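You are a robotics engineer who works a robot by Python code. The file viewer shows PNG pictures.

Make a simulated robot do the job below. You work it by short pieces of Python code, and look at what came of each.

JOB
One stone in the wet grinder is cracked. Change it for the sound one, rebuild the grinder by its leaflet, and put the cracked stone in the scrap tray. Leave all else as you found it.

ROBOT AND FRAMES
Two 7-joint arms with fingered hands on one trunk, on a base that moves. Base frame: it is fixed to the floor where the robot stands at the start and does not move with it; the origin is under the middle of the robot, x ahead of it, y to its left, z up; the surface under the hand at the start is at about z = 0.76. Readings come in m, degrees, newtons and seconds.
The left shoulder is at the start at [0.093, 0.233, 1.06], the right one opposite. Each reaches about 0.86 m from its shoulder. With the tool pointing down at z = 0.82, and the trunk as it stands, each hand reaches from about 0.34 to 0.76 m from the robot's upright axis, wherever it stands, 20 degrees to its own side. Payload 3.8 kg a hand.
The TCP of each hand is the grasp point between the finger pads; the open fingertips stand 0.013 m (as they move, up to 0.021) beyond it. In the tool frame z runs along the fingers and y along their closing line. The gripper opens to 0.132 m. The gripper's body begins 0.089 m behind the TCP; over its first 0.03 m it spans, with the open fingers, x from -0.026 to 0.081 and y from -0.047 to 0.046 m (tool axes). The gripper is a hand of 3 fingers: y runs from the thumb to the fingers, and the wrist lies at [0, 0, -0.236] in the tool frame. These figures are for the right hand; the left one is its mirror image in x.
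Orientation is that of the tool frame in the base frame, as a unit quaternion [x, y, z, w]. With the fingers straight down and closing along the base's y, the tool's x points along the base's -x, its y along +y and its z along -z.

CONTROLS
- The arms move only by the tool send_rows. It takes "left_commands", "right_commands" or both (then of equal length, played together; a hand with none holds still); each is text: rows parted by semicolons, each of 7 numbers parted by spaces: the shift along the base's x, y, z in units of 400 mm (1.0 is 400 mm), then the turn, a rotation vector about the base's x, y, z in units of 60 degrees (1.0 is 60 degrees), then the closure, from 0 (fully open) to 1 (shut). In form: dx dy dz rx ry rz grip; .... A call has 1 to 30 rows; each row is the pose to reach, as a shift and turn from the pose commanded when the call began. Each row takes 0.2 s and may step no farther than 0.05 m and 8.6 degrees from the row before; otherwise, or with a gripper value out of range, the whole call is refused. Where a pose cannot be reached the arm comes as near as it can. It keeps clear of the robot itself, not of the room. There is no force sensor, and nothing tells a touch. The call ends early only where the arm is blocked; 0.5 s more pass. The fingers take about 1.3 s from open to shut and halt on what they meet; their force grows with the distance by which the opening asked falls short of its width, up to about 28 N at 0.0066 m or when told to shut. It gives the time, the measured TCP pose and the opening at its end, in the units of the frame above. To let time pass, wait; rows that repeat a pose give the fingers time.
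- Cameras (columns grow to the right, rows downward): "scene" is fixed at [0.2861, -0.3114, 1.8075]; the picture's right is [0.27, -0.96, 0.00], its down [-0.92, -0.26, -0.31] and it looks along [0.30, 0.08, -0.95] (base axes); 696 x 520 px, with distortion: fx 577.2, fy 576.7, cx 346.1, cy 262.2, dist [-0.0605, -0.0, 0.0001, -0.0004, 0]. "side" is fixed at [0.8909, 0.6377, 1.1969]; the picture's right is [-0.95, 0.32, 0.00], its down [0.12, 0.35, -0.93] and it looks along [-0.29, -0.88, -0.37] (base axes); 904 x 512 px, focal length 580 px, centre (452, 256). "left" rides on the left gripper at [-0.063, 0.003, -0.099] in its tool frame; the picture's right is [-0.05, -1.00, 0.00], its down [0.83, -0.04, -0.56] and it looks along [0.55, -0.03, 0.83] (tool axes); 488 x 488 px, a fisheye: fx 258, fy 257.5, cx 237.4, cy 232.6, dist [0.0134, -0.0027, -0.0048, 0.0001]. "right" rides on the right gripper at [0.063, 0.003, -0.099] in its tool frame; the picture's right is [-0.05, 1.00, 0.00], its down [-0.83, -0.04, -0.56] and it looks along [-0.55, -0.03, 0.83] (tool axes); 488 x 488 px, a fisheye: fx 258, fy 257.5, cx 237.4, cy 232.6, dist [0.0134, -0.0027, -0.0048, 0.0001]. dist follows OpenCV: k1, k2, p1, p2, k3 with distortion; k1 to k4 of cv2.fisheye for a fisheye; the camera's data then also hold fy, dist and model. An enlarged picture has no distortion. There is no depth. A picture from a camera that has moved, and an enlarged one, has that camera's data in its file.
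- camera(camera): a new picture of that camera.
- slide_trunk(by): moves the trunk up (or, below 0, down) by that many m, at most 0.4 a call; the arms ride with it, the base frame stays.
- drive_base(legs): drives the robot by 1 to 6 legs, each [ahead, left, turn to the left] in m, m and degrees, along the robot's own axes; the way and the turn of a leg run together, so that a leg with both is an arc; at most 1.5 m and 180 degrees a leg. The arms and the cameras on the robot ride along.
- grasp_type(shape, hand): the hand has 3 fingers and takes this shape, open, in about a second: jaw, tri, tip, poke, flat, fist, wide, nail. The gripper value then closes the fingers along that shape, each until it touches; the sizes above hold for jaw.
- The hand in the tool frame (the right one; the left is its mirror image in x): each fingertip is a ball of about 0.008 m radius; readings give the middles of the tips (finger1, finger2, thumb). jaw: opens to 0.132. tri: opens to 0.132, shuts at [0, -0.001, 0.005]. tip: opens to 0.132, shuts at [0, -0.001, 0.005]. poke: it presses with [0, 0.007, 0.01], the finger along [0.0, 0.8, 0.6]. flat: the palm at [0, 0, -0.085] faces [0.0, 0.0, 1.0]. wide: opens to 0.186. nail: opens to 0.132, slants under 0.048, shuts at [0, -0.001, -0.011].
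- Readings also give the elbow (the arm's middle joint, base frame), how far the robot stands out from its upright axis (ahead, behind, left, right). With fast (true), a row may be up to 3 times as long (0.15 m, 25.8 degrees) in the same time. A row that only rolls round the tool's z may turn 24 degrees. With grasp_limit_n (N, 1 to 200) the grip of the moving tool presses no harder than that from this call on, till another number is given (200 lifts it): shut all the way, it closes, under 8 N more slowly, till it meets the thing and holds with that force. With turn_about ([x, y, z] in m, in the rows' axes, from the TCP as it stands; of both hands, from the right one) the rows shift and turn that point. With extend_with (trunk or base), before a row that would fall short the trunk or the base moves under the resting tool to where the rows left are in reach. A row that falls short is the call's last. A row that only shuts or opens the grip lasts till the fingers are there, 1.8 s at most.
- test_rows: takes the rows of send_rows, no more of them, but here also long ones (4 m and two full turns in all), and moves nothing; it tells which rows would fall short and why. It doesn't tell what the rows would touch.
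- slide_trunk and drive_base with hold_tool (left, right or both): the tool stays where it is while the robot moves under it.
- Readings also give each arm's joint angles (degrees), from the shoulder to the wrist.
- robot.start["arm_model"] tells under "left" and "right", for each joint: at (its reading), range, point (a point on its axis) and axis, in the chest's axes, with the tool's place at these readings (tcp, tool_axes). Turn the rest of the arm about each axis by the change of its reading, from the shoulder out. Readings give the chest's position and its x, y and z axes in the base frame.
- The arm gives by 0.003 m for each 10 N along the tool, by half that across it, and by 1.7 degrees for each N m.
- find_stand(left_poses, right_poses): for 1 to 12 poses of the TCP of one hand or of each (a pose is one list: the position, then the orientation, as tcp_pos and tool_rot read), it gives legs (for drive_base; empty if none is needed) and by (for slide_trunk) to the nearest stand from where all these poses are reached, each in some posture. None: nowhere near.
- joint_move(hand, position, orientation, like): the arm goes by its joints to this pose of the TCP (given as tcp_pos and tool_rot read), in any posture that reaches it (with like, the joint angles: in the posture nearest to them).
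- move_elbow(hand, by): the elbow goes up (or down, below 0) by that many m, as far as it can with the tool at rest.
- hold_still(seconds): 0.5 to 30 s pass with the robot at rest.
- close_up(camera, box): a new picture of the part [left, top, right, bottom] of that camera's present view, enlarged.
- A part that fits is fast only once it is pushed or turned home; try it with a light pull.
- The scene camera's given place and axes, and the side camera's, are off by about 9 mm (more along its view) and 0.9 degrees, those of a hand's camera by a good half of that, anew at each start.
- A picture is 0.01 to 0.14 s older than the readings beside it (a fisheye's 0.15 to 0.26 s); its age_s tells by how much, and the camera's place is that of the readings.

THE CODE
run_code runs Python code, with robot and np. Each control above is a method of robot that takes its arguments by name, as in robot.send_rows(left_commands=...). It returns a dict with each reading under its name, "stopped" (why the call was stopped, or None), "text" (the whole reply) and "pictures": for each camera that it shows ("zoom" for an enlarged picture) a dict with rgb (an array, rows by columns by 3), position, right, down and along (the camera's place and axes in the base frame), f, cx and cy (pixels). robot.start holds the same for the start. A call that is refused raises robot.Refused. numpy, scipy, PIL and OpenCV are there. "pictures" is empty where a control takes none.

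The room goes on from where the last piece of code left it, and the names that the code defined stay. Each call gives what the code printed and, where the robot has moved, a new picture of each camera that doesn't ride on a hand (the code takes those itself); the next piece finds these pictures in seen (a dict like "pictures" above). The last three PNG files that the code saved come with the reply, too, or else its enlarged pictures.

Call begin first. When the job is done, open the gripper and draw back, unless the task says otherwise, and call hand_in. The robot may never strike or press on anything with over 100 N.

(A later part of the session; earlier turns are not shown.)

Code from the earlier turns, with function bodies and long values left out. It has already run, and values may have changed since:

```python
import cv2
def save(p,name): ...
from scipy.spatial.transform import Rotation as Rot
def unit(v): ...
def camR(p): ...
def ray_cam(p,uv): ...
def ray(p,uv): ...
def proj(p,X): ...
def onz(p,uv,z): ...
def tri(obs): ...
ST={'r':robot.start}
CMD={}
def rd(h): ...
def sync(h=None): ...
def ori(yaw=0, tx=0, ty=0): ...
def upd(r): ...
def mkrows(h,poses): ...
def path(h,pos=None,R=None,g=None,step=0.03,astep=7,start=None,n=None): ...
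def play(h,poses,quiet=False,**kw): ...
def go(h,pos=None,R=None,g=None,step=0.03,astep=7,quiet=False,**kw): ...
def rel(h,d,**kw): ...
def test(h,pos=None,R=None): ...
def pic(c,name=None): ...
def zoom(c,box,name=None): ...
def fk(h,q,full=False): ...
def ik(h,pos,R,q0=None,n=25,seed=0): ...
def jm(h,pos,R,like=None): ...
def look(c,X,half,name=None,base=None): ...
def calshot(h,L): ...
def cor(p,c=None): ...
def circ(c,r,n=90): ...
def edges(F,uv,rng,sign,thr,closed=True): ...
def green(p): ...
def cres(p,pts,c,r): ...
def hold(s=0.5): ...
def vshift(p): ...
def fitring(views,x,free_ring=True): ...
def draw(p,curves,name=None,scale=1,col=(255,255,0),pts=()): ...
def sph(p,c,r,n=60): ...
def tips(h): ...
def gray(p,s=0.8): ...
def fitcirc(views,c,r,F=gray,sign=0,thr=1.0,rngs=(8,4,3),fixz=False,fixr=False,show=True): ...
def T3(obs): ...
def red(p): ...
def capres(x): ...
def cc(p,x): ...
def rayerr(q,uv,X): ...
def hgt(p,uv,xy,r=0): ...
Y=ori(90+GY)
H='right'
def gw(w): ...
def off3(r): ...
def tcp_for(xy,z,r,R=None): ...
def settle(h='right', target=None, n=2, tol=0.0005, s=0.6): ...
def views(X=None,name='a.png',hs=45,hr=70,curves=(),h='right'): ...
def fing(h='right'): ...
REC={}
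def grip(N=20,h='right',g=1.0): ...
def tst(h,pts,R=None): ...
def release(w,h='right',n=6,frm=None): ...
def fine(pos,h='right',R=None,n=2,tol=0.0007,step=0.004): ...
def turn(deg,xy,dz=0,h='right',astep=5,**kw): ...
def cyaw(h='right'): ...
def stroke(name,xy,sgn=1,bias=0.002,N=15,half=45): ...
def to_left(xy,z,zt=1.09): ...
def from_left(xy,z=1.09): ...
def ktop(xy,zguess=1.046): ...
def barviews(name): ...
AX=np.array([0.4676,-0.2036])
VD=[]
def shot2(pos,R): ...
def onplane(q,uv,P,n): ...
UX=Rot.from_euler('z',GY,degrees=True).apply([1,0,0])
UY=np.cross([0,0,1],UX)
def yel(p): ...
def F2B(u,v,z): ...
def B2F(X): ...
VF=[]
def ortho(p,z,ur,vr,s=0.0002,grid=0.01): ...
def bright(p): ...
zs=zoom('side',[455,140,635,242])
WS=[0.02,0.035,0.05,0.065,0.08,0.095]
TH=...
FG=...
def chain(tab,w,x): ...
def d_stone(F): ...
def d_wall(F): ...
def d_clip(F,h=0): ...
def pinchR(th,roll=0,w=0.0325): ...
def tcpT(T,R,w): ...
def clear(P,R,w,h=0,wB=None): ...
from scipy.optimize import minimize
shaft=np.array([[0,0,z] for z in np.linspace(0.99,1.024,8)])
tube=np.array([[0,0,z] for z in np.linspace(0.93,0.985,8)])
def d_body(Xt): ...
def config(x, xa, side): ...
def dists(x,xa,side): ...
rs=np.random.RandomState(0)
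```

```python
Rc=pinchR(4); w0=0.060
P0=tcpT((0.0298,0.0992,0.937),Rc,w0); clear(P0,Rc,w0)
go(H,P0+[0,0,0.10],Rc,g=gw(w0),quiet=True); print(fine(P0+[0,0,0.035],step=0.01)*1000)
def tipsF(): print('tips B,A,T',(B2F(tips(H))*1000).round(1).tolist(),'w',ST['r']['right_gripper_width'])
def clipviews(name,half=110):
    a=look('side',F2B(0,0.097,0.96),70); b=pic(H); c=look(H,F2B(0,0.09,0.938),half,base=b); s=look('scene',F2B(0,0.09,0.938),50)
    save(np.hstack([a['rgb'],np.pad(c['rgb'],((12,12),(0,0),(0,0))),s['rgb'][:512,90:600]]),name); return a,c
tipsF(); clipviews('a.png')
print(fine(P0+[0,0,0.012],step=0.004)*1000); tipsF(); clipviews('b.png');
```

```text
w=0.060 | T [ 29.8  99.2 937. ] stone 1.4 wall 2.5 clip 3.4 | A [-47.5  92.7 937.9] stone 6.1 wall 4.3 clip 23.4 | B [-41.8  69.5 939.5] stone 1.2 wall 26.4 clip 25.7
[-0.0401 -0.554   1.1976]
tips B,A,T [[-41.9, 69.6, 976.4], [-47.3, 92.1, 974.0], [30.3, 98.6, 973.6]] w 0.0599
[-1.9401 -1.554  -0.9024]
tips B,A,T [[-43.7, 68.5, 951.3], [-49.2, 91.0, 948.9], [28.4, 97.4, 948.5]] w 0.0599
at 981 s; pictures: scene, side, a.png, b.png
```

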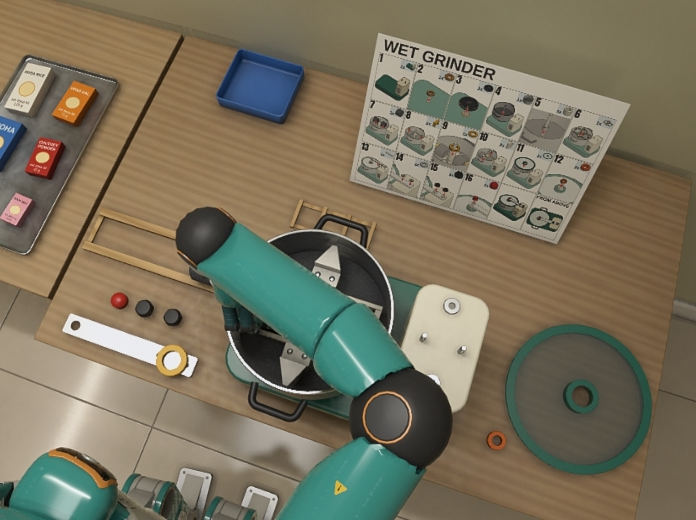

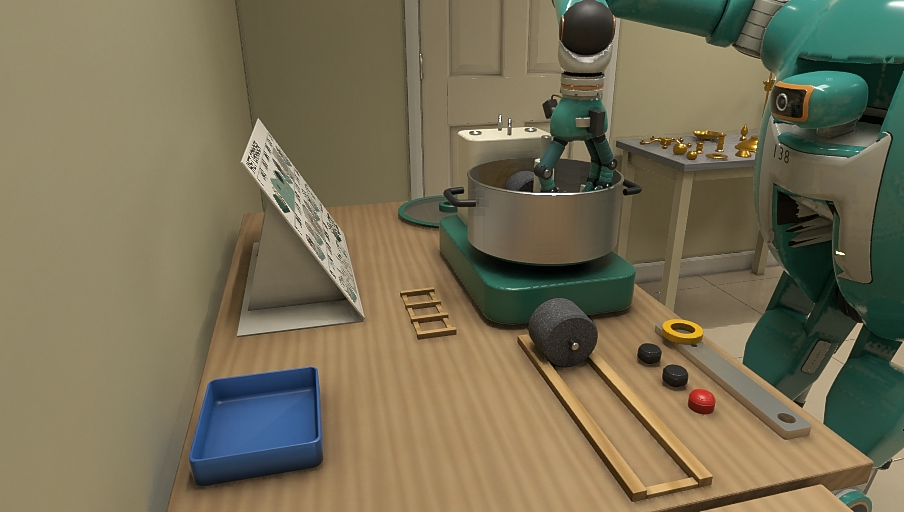

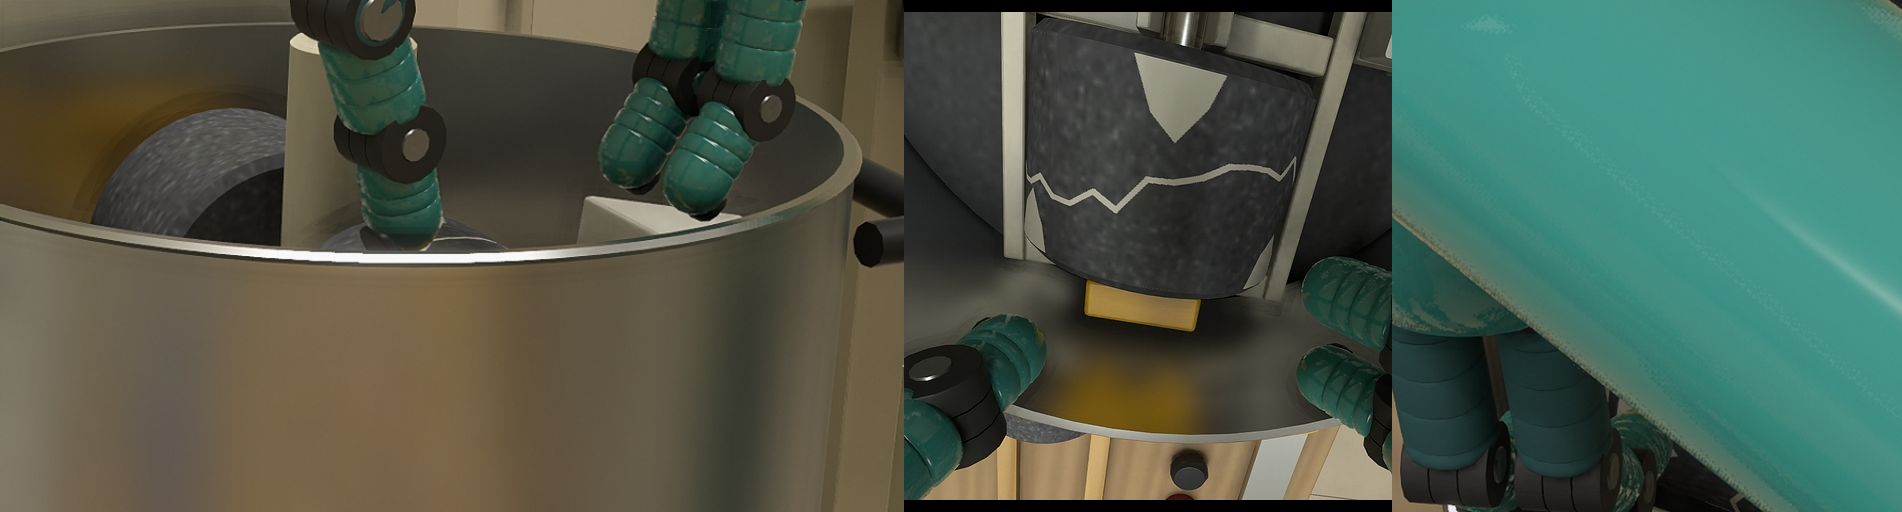

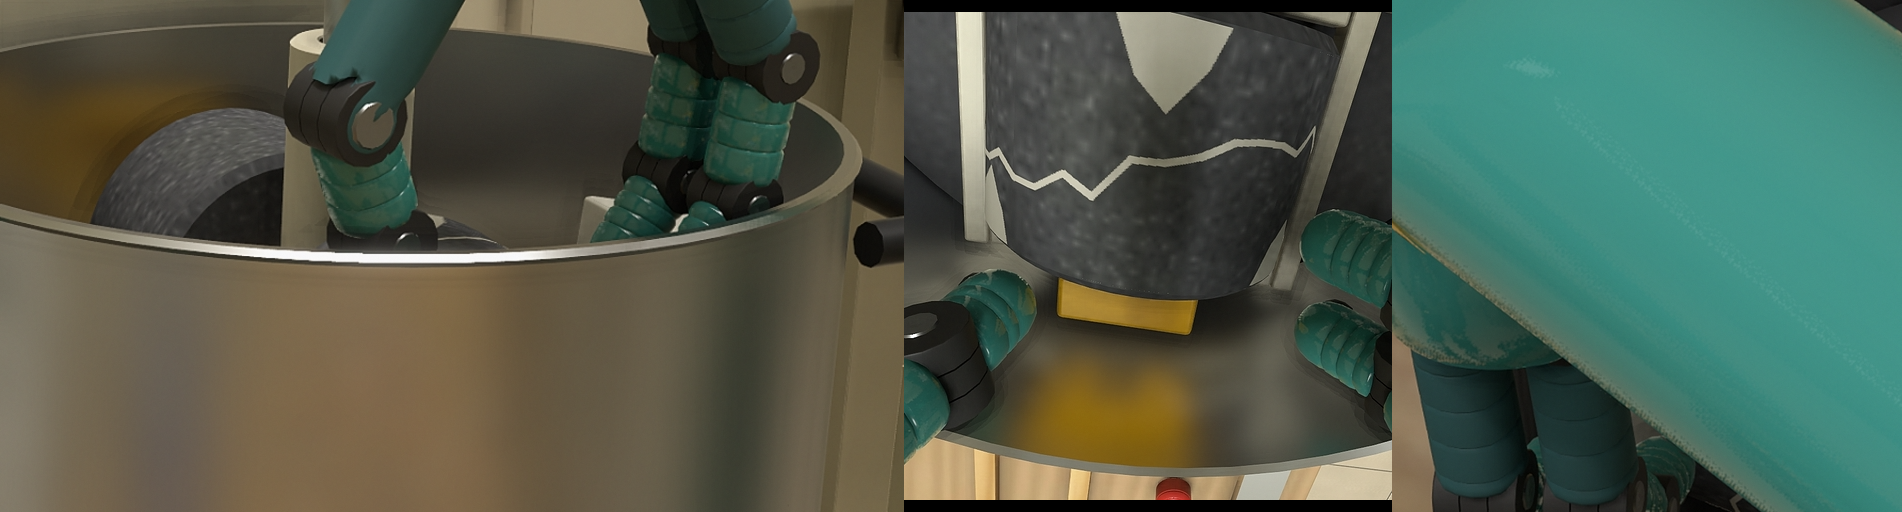

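```python
def topview(name=None,z=0.9414,half=120,ur=(-0.065,0.05),vr=(0.055,0.125),T=None):
    c=look(H,F2B(0,0.09,z),half); s=0.00015; im=ortho(c,z,ur,vr,s)
    for t in (B2F(tips(H)) if T is None else T): cv2.circle(im,(int((ur[1]-t[0])/s),int((t[1]-vr[0])/s)),int(0.008/s),(255,0,255),1)
    if name: save(im,name)
    return im
def fine2(pos,n=4,tol=0.0006,h='right'):
    pos=np.array(pos,float)
    for _ in range(n):
        e=rd(h)[0]-pos
        if np.abs(e).max()<tol: break
        go(h,CMD[h][0]-e*0.7,quiet=True,step=0.001); hold(0.6)
    return ((rd(h)[0]-pos)*1000).round(1)
print(fine2(P0+[0,0,0.012])); tipsF(); topview('a.png');
```

```text
[ 0.2 -0.4  0.3]
tips B,A,T [[-41.7, 69.8, 952.5], [-47.2, 92.3, 950.1], [30.4, 98.8, 949.7]] w 0.0599
at 983 s; pictures: scene, side, a.png
```

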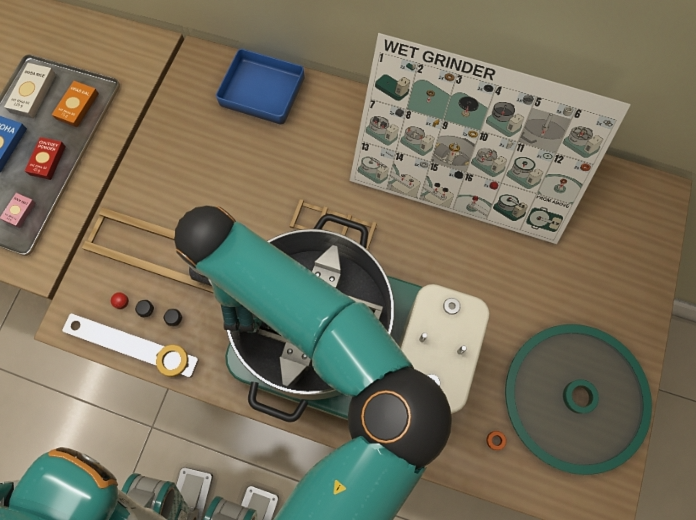

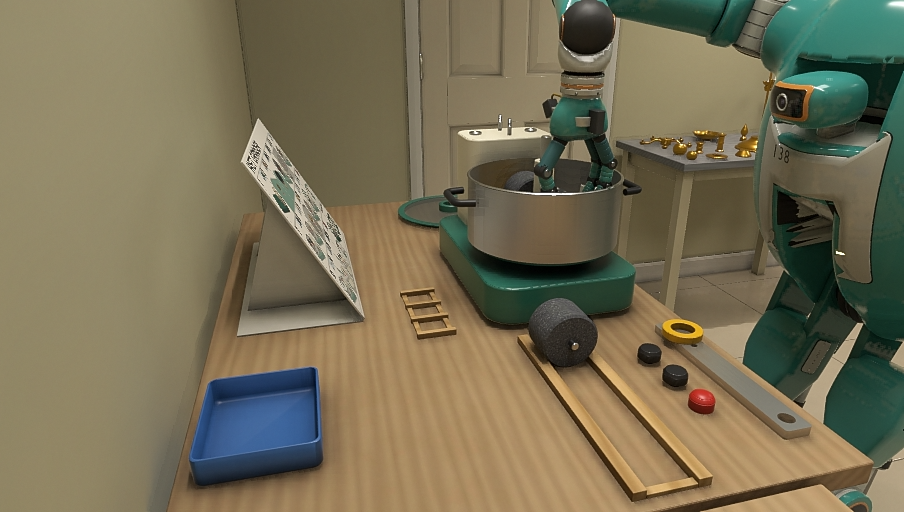

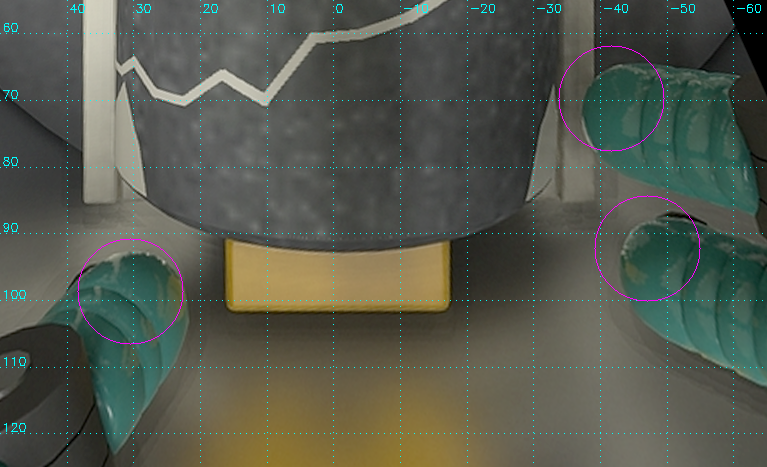

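```python
DF=UX*(-0.0016)+UY*(-0.0014)
go(H,CMD[H][0]+DF+[0,0,-0.006],step=0.002,quiet=True); hold(0.5); tipsF()
go(H,CMD[H][0]+[0,0,-0.0062],step=0.0015,quiet=True); hold(0.6); print(fine2(P0+DF,n=3)); tipsF(); topview('a.png');
```

```text
tips B,A,T [[-44.3, 67.3, 947.1], [-49.7, 89.8, 944.7], [27.9, 96.1, 944.3]] w 0.0599
[0.4 0.4 0.3]
tips B,A,T [[-43.1, 69.3, 940.5], [-48.5, 91.8, 938.1], [29.1, 98.1, 937.7]] w 0.0599
at 988 s; pictures: scene, side, a.png
```

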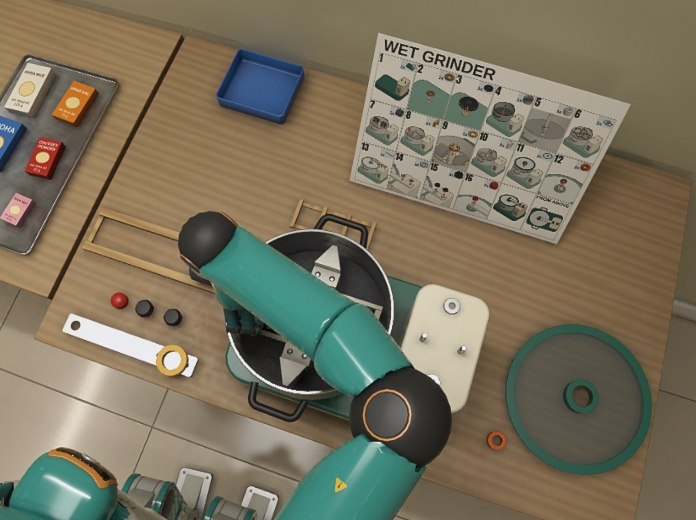

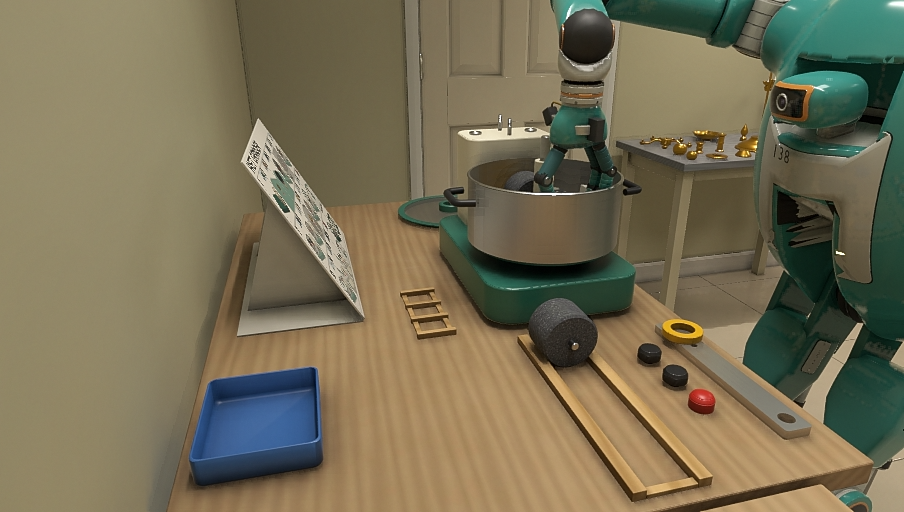

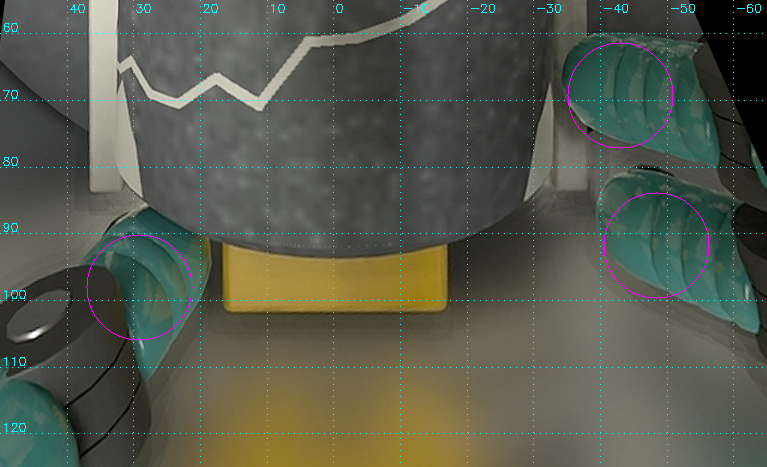

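```python
cl=Rc.apply([0,1,0])
go(H,g=gw(0.054),quiet=True,grasp_limit_n=6); hold(0.6); tipsF(); im1=topview()
def closestep(w_from,w_to,N=6,shift=True):
    p,R,_=CMD[H]; d=-cl*(w_from-w_to)/2 if shift else 0*cl
    play(H,[(p+d*k/3,R,gw(w_to)) for k in (1,2,3)],quiet=True,grasp_limit_n=N); hold(0.7); tipsF()
closestep(0.054,0.048); im2=topview()
save(np.hstack([im1,im2]),'a.png')
```

```text
tips B,A,T [[-40.5, 70.0, 939.5], [-45.8, 92.2, 937.6], [25.8, 98.2, 937.3]] w 0.0548
tips B,A,T [[-37.8, 68.6, 939.6], [-39.5, 93.6, 938.4], [25.6, 97.0, 938.1]] w 0.0487
at 991 s; pictures: scene, side, a.png
```

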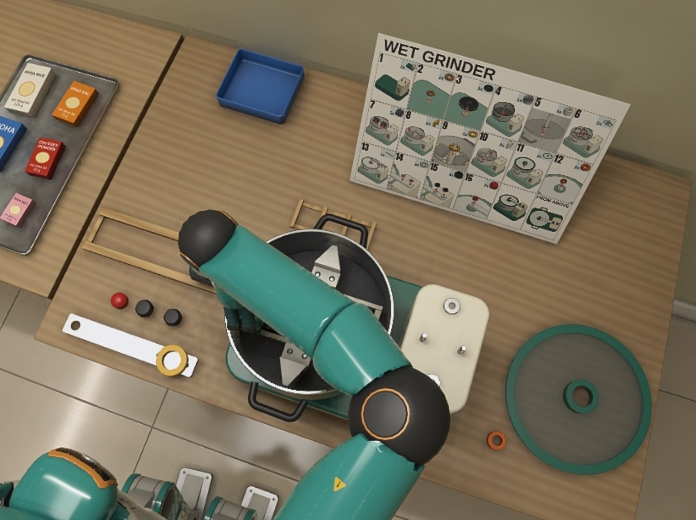

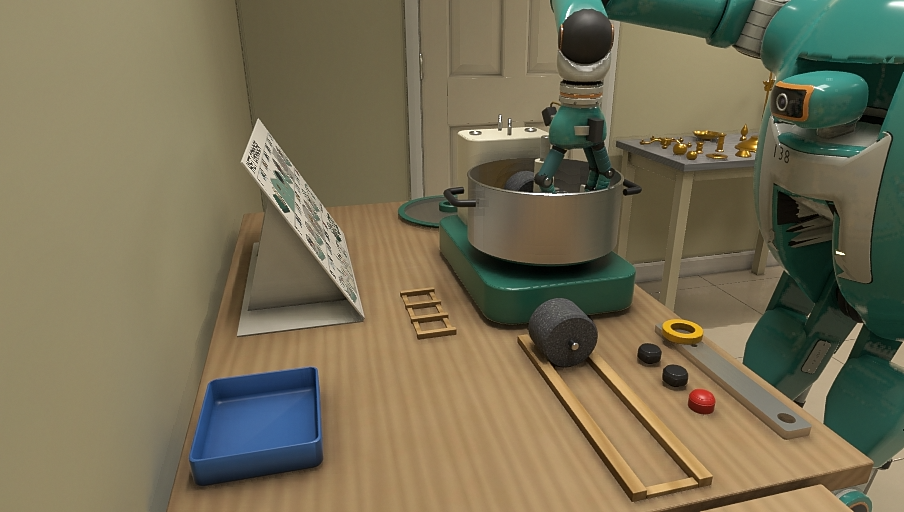

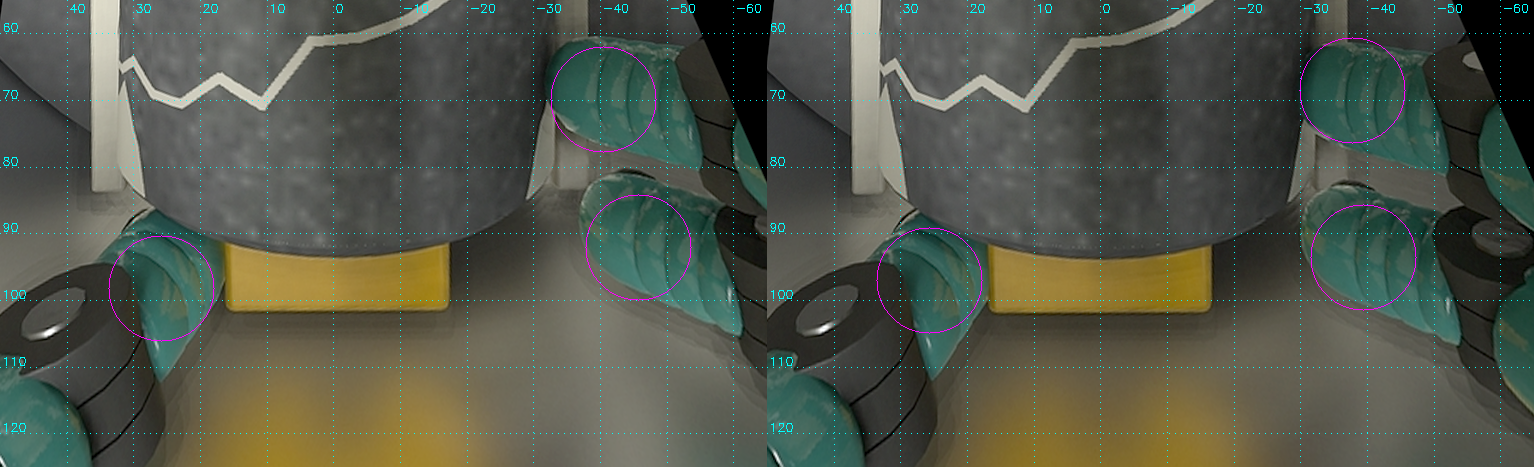

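```python
go(H,CMD[H][0]+UY*0.0007,quiet=True)
closestep(0.048,0.041); im1=topview()
closestep(0.041,0.034); im2=topview()
save(np.hstack([im1,im2]),'a.png'); fing()
```

```text
tips B,A,T [[-35.6, 71.7, 939.3], [-33.2, 95.7, 939.5], [24.8, 97.3, 937.4]] w 0.0458
tips B,A,T [[-31.6, 73.1, 939.6], [-29.2, 97.0, 939.8], [28.9, 98.4, 937.7]] w 0.0455
w 0.0455 [[0.011, 0.0343, 0.0054], [-0.0117, 0.0265, 0.0035], [0.0001, -0.0304, 0.0042]] tcp [0.4725, -0.1118, 0.943] err [-1.2 -0.2  1. ] [ 0.13  0.26 -0.49]
at 997 s; pictures: scene, side, a.png
```

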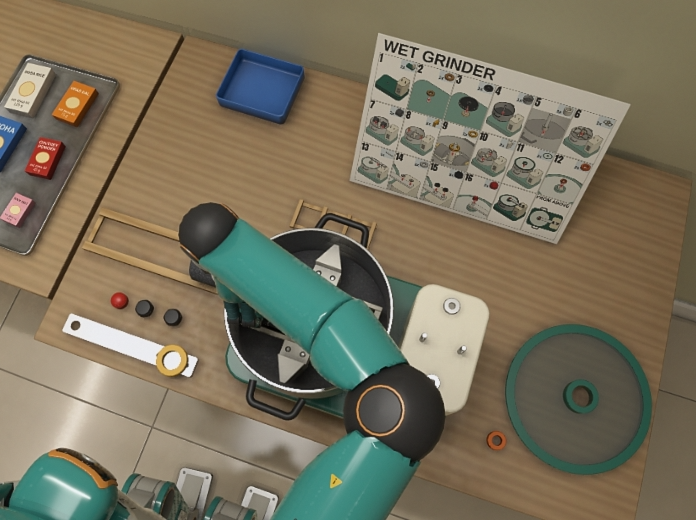

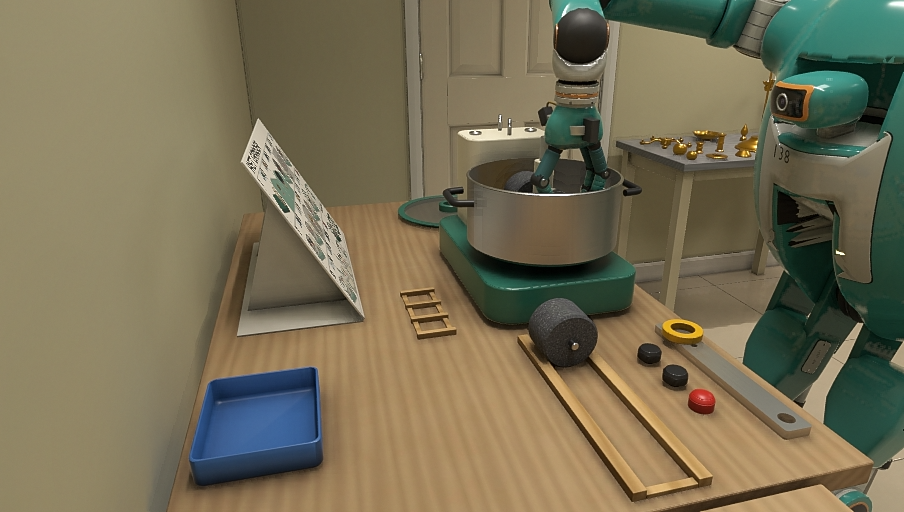

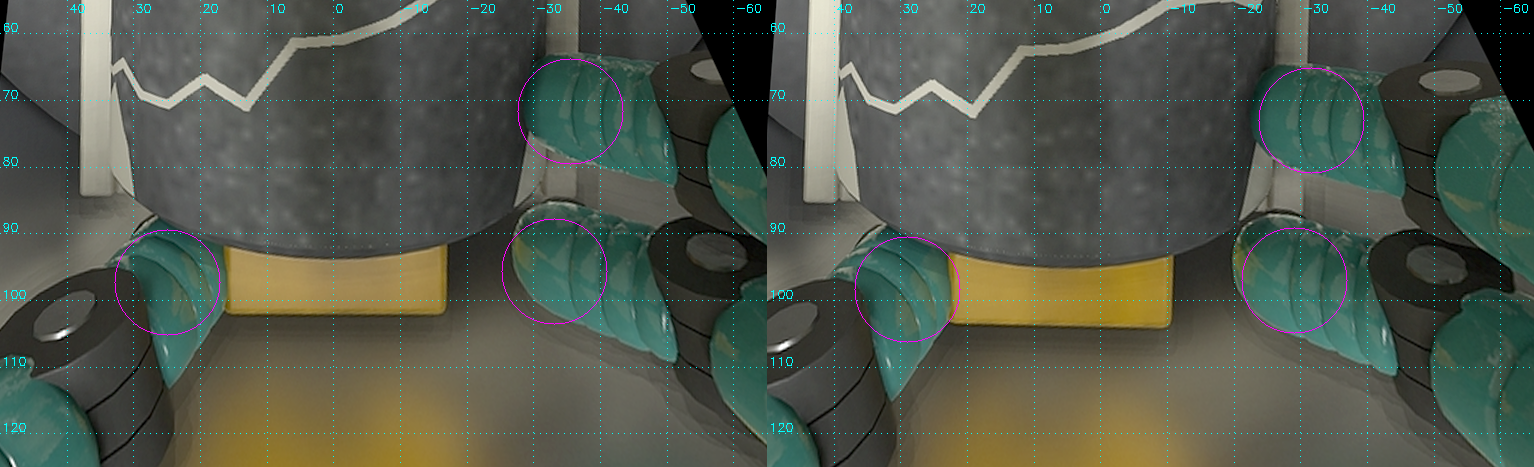

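```python
go(H,CMD[H][0]+cl*0.003,step=0.001,quiet=True); hold(0.5); tipsF(); fing(); im1=topview()
go(H,g=gw(0.028),quiet=True,grasp_limit_n=12); hold(1.0); tipsF(); fing(); im2=topview()
save(np.hstack([im1,im2]),'a.png')
```

```text
tips B,A,T [[-33.2, 72.5, 940.8], [-31.9, 97.7, 939.8], [27.8, 99.3, 938.9]] w 0.0455
w 0.0455 [[0.012, 0.0335, 0.0048], [-0.0122, 0.0263, 0.0041], [0.0002, -0.0321, 0.0037]] tcp [0.4698, -0.1113, 0.9437] err [-1.   0.8  1.6] [ 0.15  0.11 -0.17]
tips B,A,T [[-33.0, 72.5, 941.0], [-28.2, 98.5, 941.4], [25.9, 98.9, 938.9]] w 0.043
w 0.043 [[0.012, 0.0335, 0.0048], [-0.012, 0.0228, 0.0025], [0.0001, -0.03, 0.0038]] tcp [0.47, -0.1113, 0.9438] err [-0.8  0.8  1.7] [ 0.13  0.27 -0.17]
at 1005 s; pictures: scene, side, a.png
```

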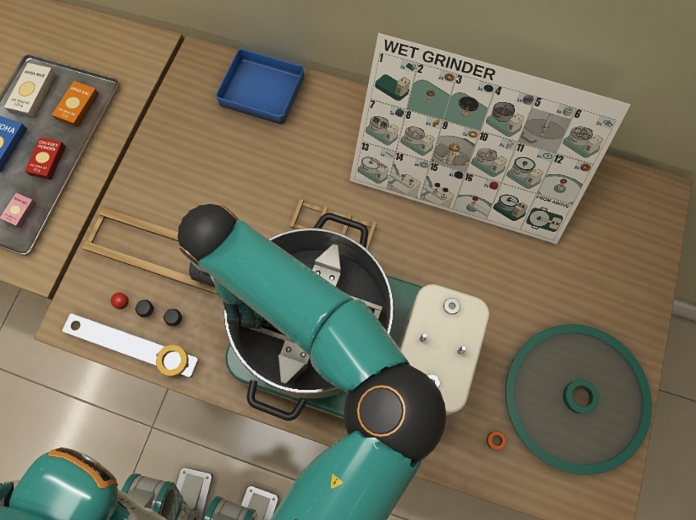

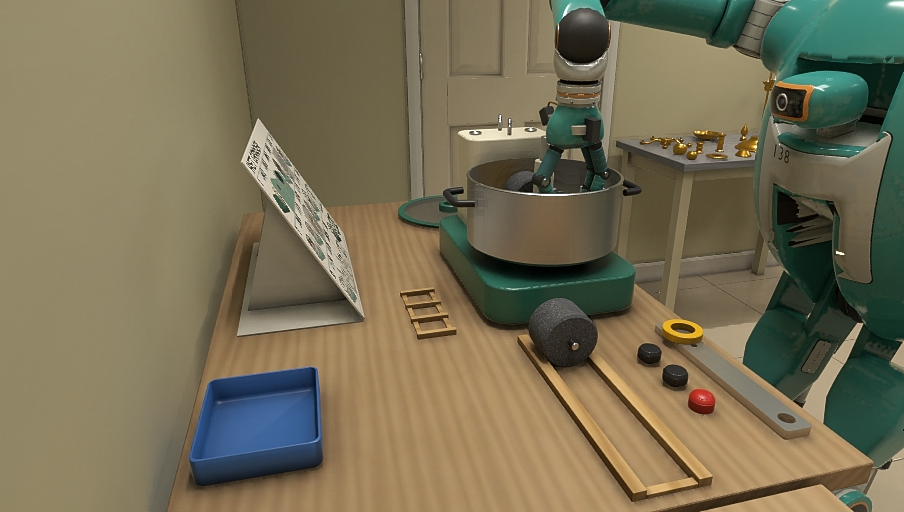

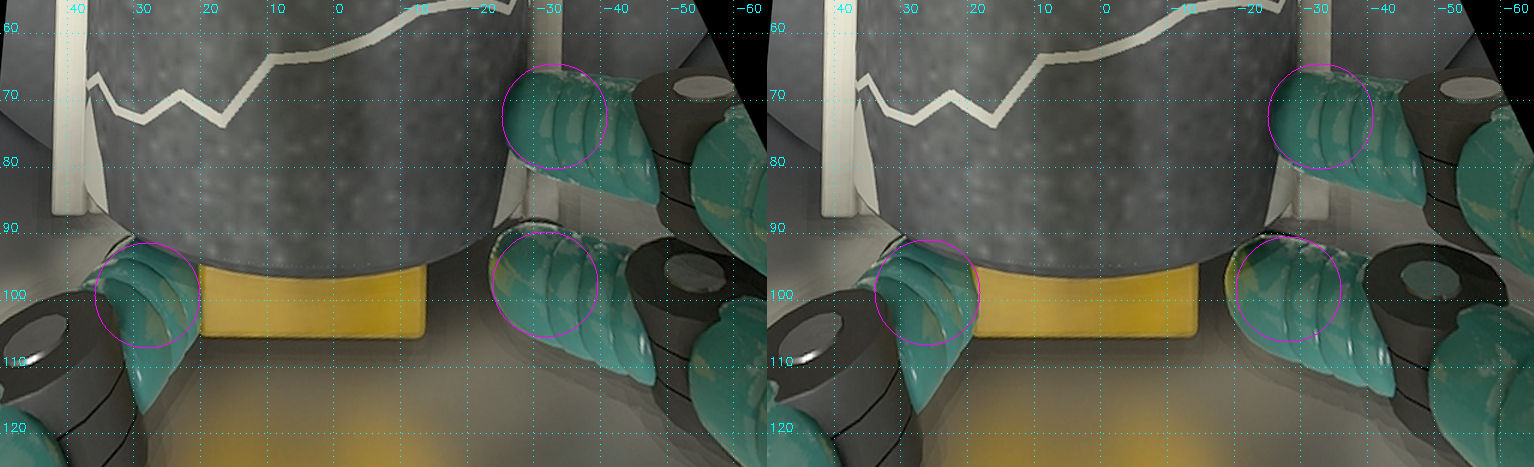

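```python
zs2=zoom('side',[455,140,635,242]); zs3=zoom('side',[440,200,640,300])
im=draw(zs2,[circ([*AX,0.9655],0.1225,500),circ([*AX,0.9655],0.1255,500)])
save(np.vstack([im,zs3['rgb']]),'a.png'); pic(H,'b.png');
```

```text
at 1005 s; pictures: a.png, b.png
```

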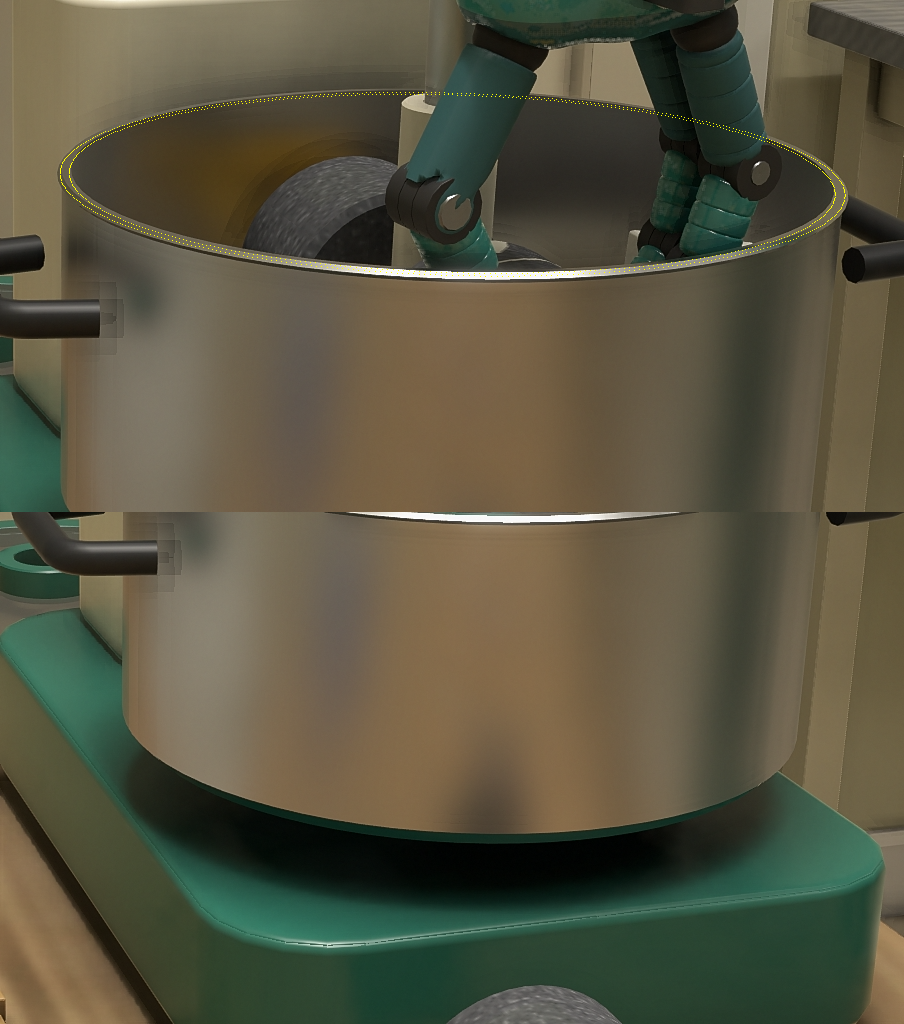

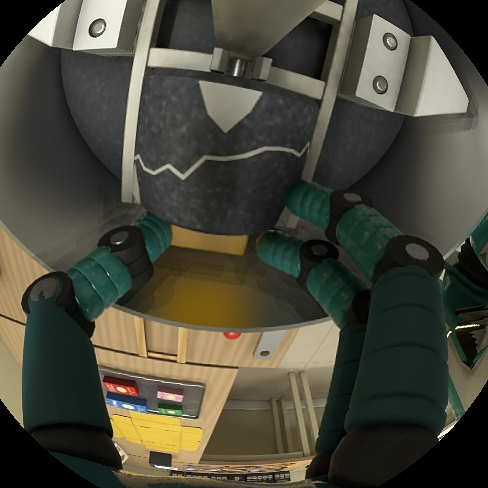

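```python
go(H,g=gw(0.020),quiet=True,grasp_limit_n=12); hold(1.0); tipsF(); fing(); im1=topview()
go(H,g=gw(0.012),quiet=True,grasp_limit_n=12); hold(1.0); tipsF(); fing(); im2=topview()
save(np.hstack([im1,im2]),'a.png')
```

```text
tips B,A,T [[-33.1, 72.5, 941.1], [-28.3, 98.4, 941.5], [25.8, 98.9, 939.0]] w 0.043
w 0.043 [[0.012, 0.0335, 0.0048], [-0.012, 0.0228, 0.0025], [0.0001, -0.03, 0.0038]] tcp [0.4699, -0.1113, 0.9439] err [-0.9  0.8  1.8] [ 0.13  0.27 -0.17]
tips B,A,T [[-33.2, 72.6, 941.1], [-27.5, 99.0, 940.1], [25.7, 99.0, 939.0]] w 0.0424
w 0.0424 [[0.012, 0.0335, 0.0048], [-0.0123, 0.0218, 0.0039], [0.0001, -0.03, 0.0038]] tcp [0.4698, -0.1112, 0.9439] err [-1.   0.9  1.8] [ 0.13  0.27 -0.17]
at 1007 s; pictures: scene, side, a.png
```

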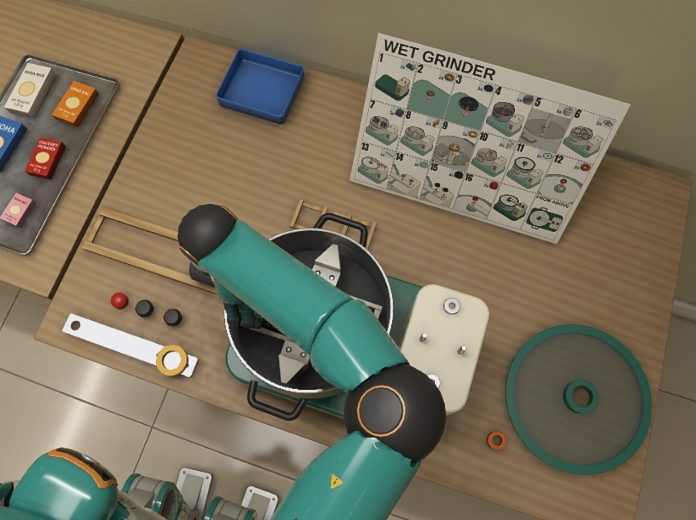

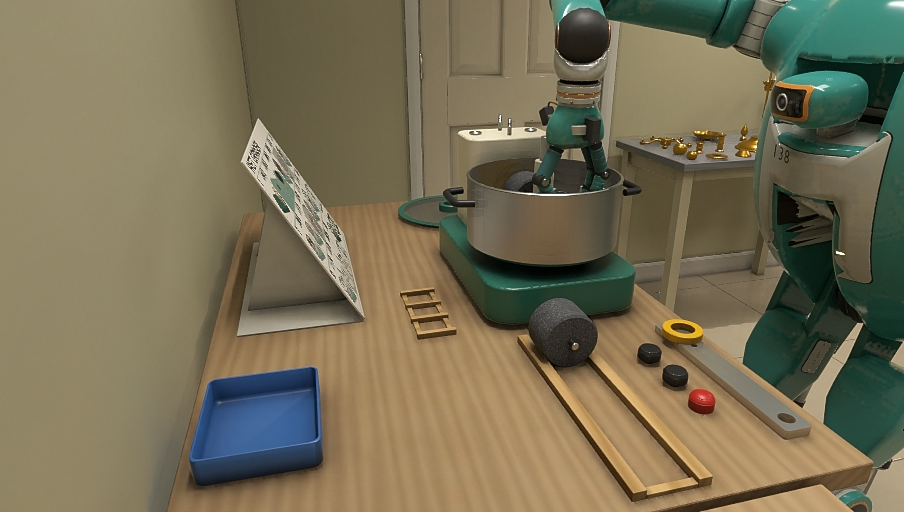

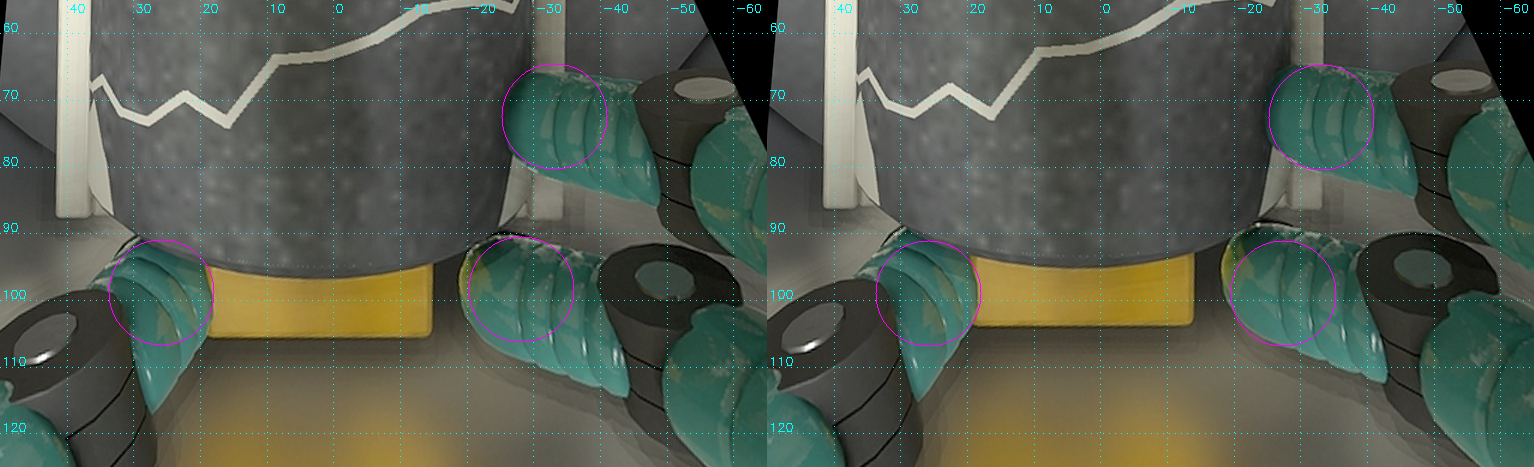

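```python
go(H,g=gw(0.008),quiet=True,grasp_limit_n=20); hold(1.0); tipsF(); fing(); im1=topview()
save(np.hstack([im1,look(H,F2B(0,0.09,0.94),85)['rgb'][:467]]),'a.png')
```

```text
tips B,A,T [[-33.3, 72.8, 940.6], [-21.8, 100.3, 941.2], [24.9, 98.4, 938.1]] w 0.0401
w 0.0401 [[0.0117, 0.0336, 0.0053], [-0.0123, 0.0162, 0.0026], [0.0002, -0.0289, 0.0047]] tcp [0.47, -0.1113, 0.9439] err [-0.8  0.8  1.8] [ 0.2   0.35 -0.34]
at 1009 s; pictures: scene, side, a.png
```

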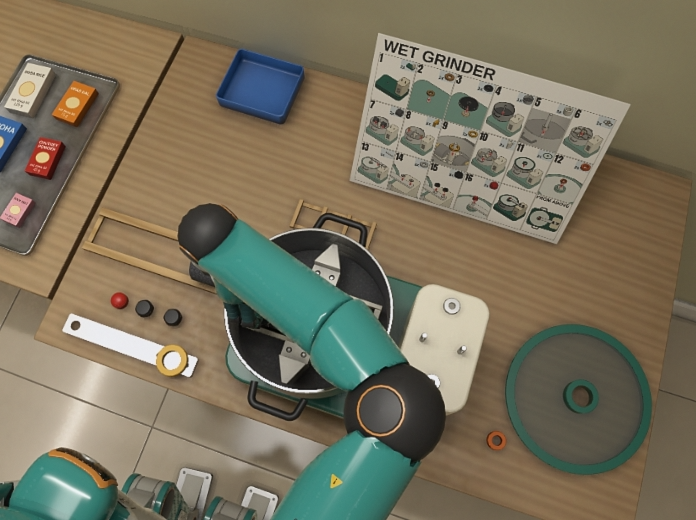

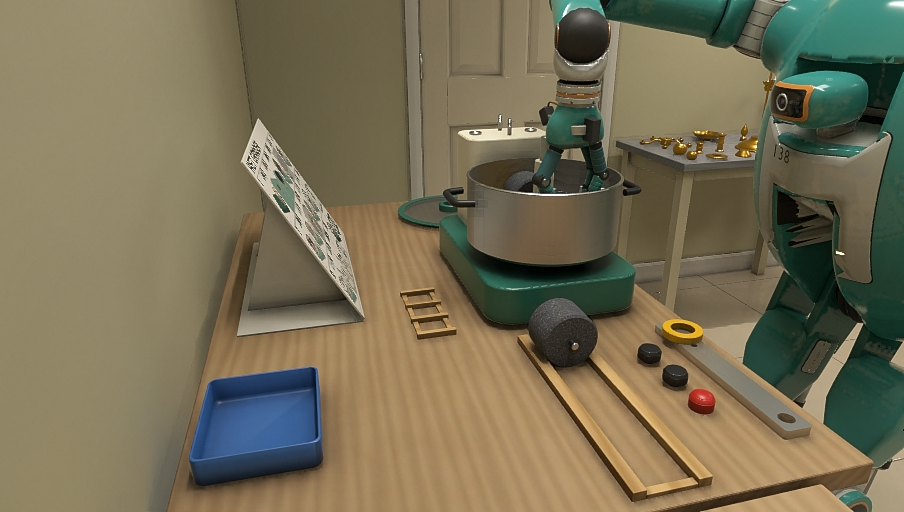

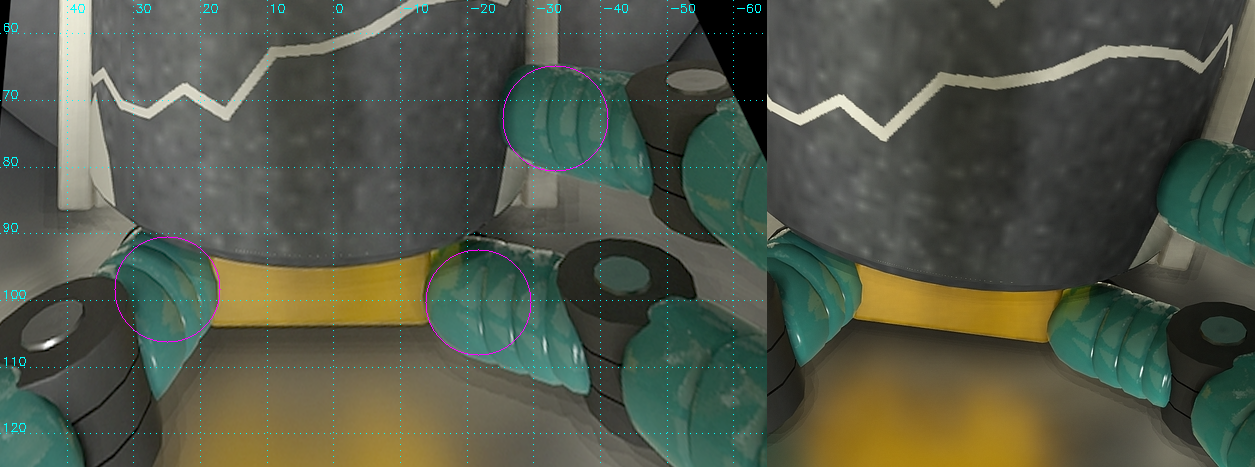

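```python
REC['clip']=dict(tcp=rd(H),cmd=CMD[H][0].copy(),hand=look(H,rd(H)[0],85))
rel(H,[0,0,0.006],step=0.001,quiet=True); hold(0.8); tipsF(); fing()
a=look(H,rd(H)[0],85); save(np.hstack([REC['clip']['hand']['rgb'],a['rgb']]),'a.png')
```

```text
tips B,A,T [[-26.4, 72.8, 947.0], [-20.9, 99.1, 946.8], [21.7, 97.3, 946.2]] w 0.0335
w 0.0335 [[0.0122, 0.0285, 0.0051], [-0.012, 0.0171, 0.0034], [-0.0005, -0.0239, 0.0032]] tcp [0.4717, -0.1121, 0.9503] err [ 0.9 -0.   2.2] [ 0.14  0.1  -0.33]
at 1011 s; pictures: scene, side, a.png
```

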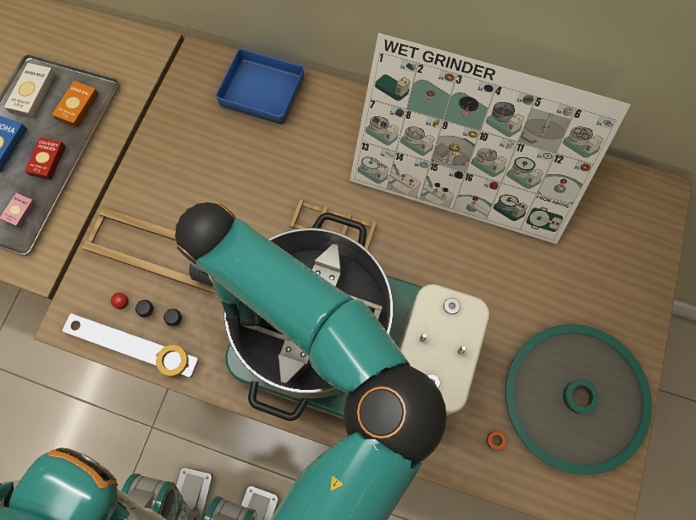

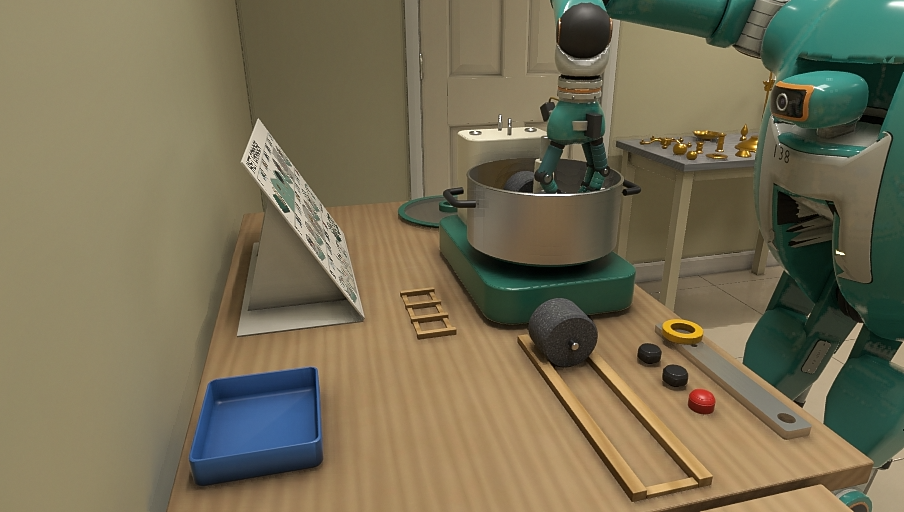

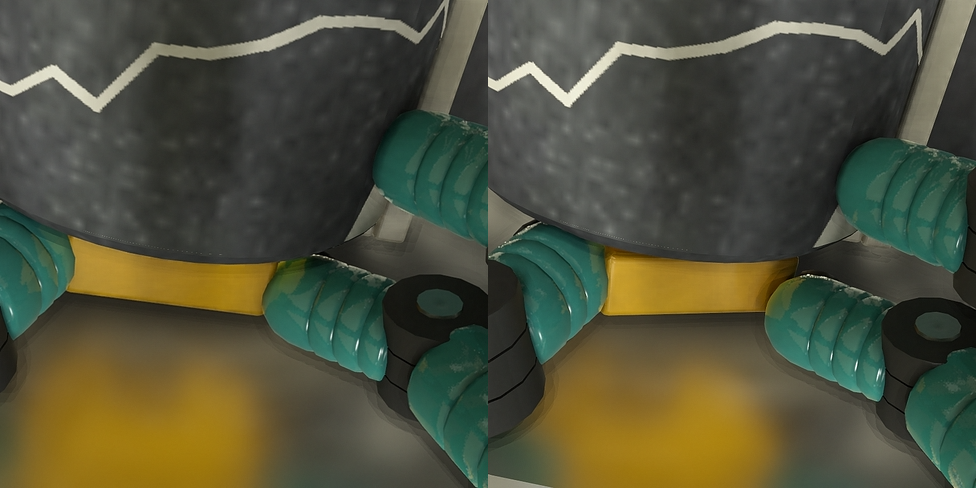

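```python
rel(H,[0,0,-0.005],step=0.001,quiet=True); hold(0.5); tipsF()
p,R,_=CMD[H]
play(H,[(p+cl*0.006*k/6,R,gw(0.030+0.005*k)) for k in range(1,7)],quiet=True); hold(0.8); tipsF(); fing()
im1=topview(); save(np.hstack([im1,look(H,F2B(0,0.09,0.94),85)['rgb'][:467]]),'a.png')
```

```text
tips B,A,T [[-28.4, 74.9, 946.4], [-23.2, 101.6, 946.2], [18.7, 98.4, 947.2]] w 0.0339
tips B,A,T [[-42.0, 69.2, 940.9], [-46.8, 92.6, 939.7], [30.3, 98.6, 939.3]] w 0.0594
w 0.0594 [[0.012, 0.0385, 0.0048], [-0.0119, 0.0376, 0.0046], [0.0005, -0.0387, 0.0031]] tcp [0.4657, -0.1131, 0.9437] err [0.8 0.  0.4] [ 0.24  0.04 -0.  ]
at 1016 s; pictures: scene, side, a.png
```

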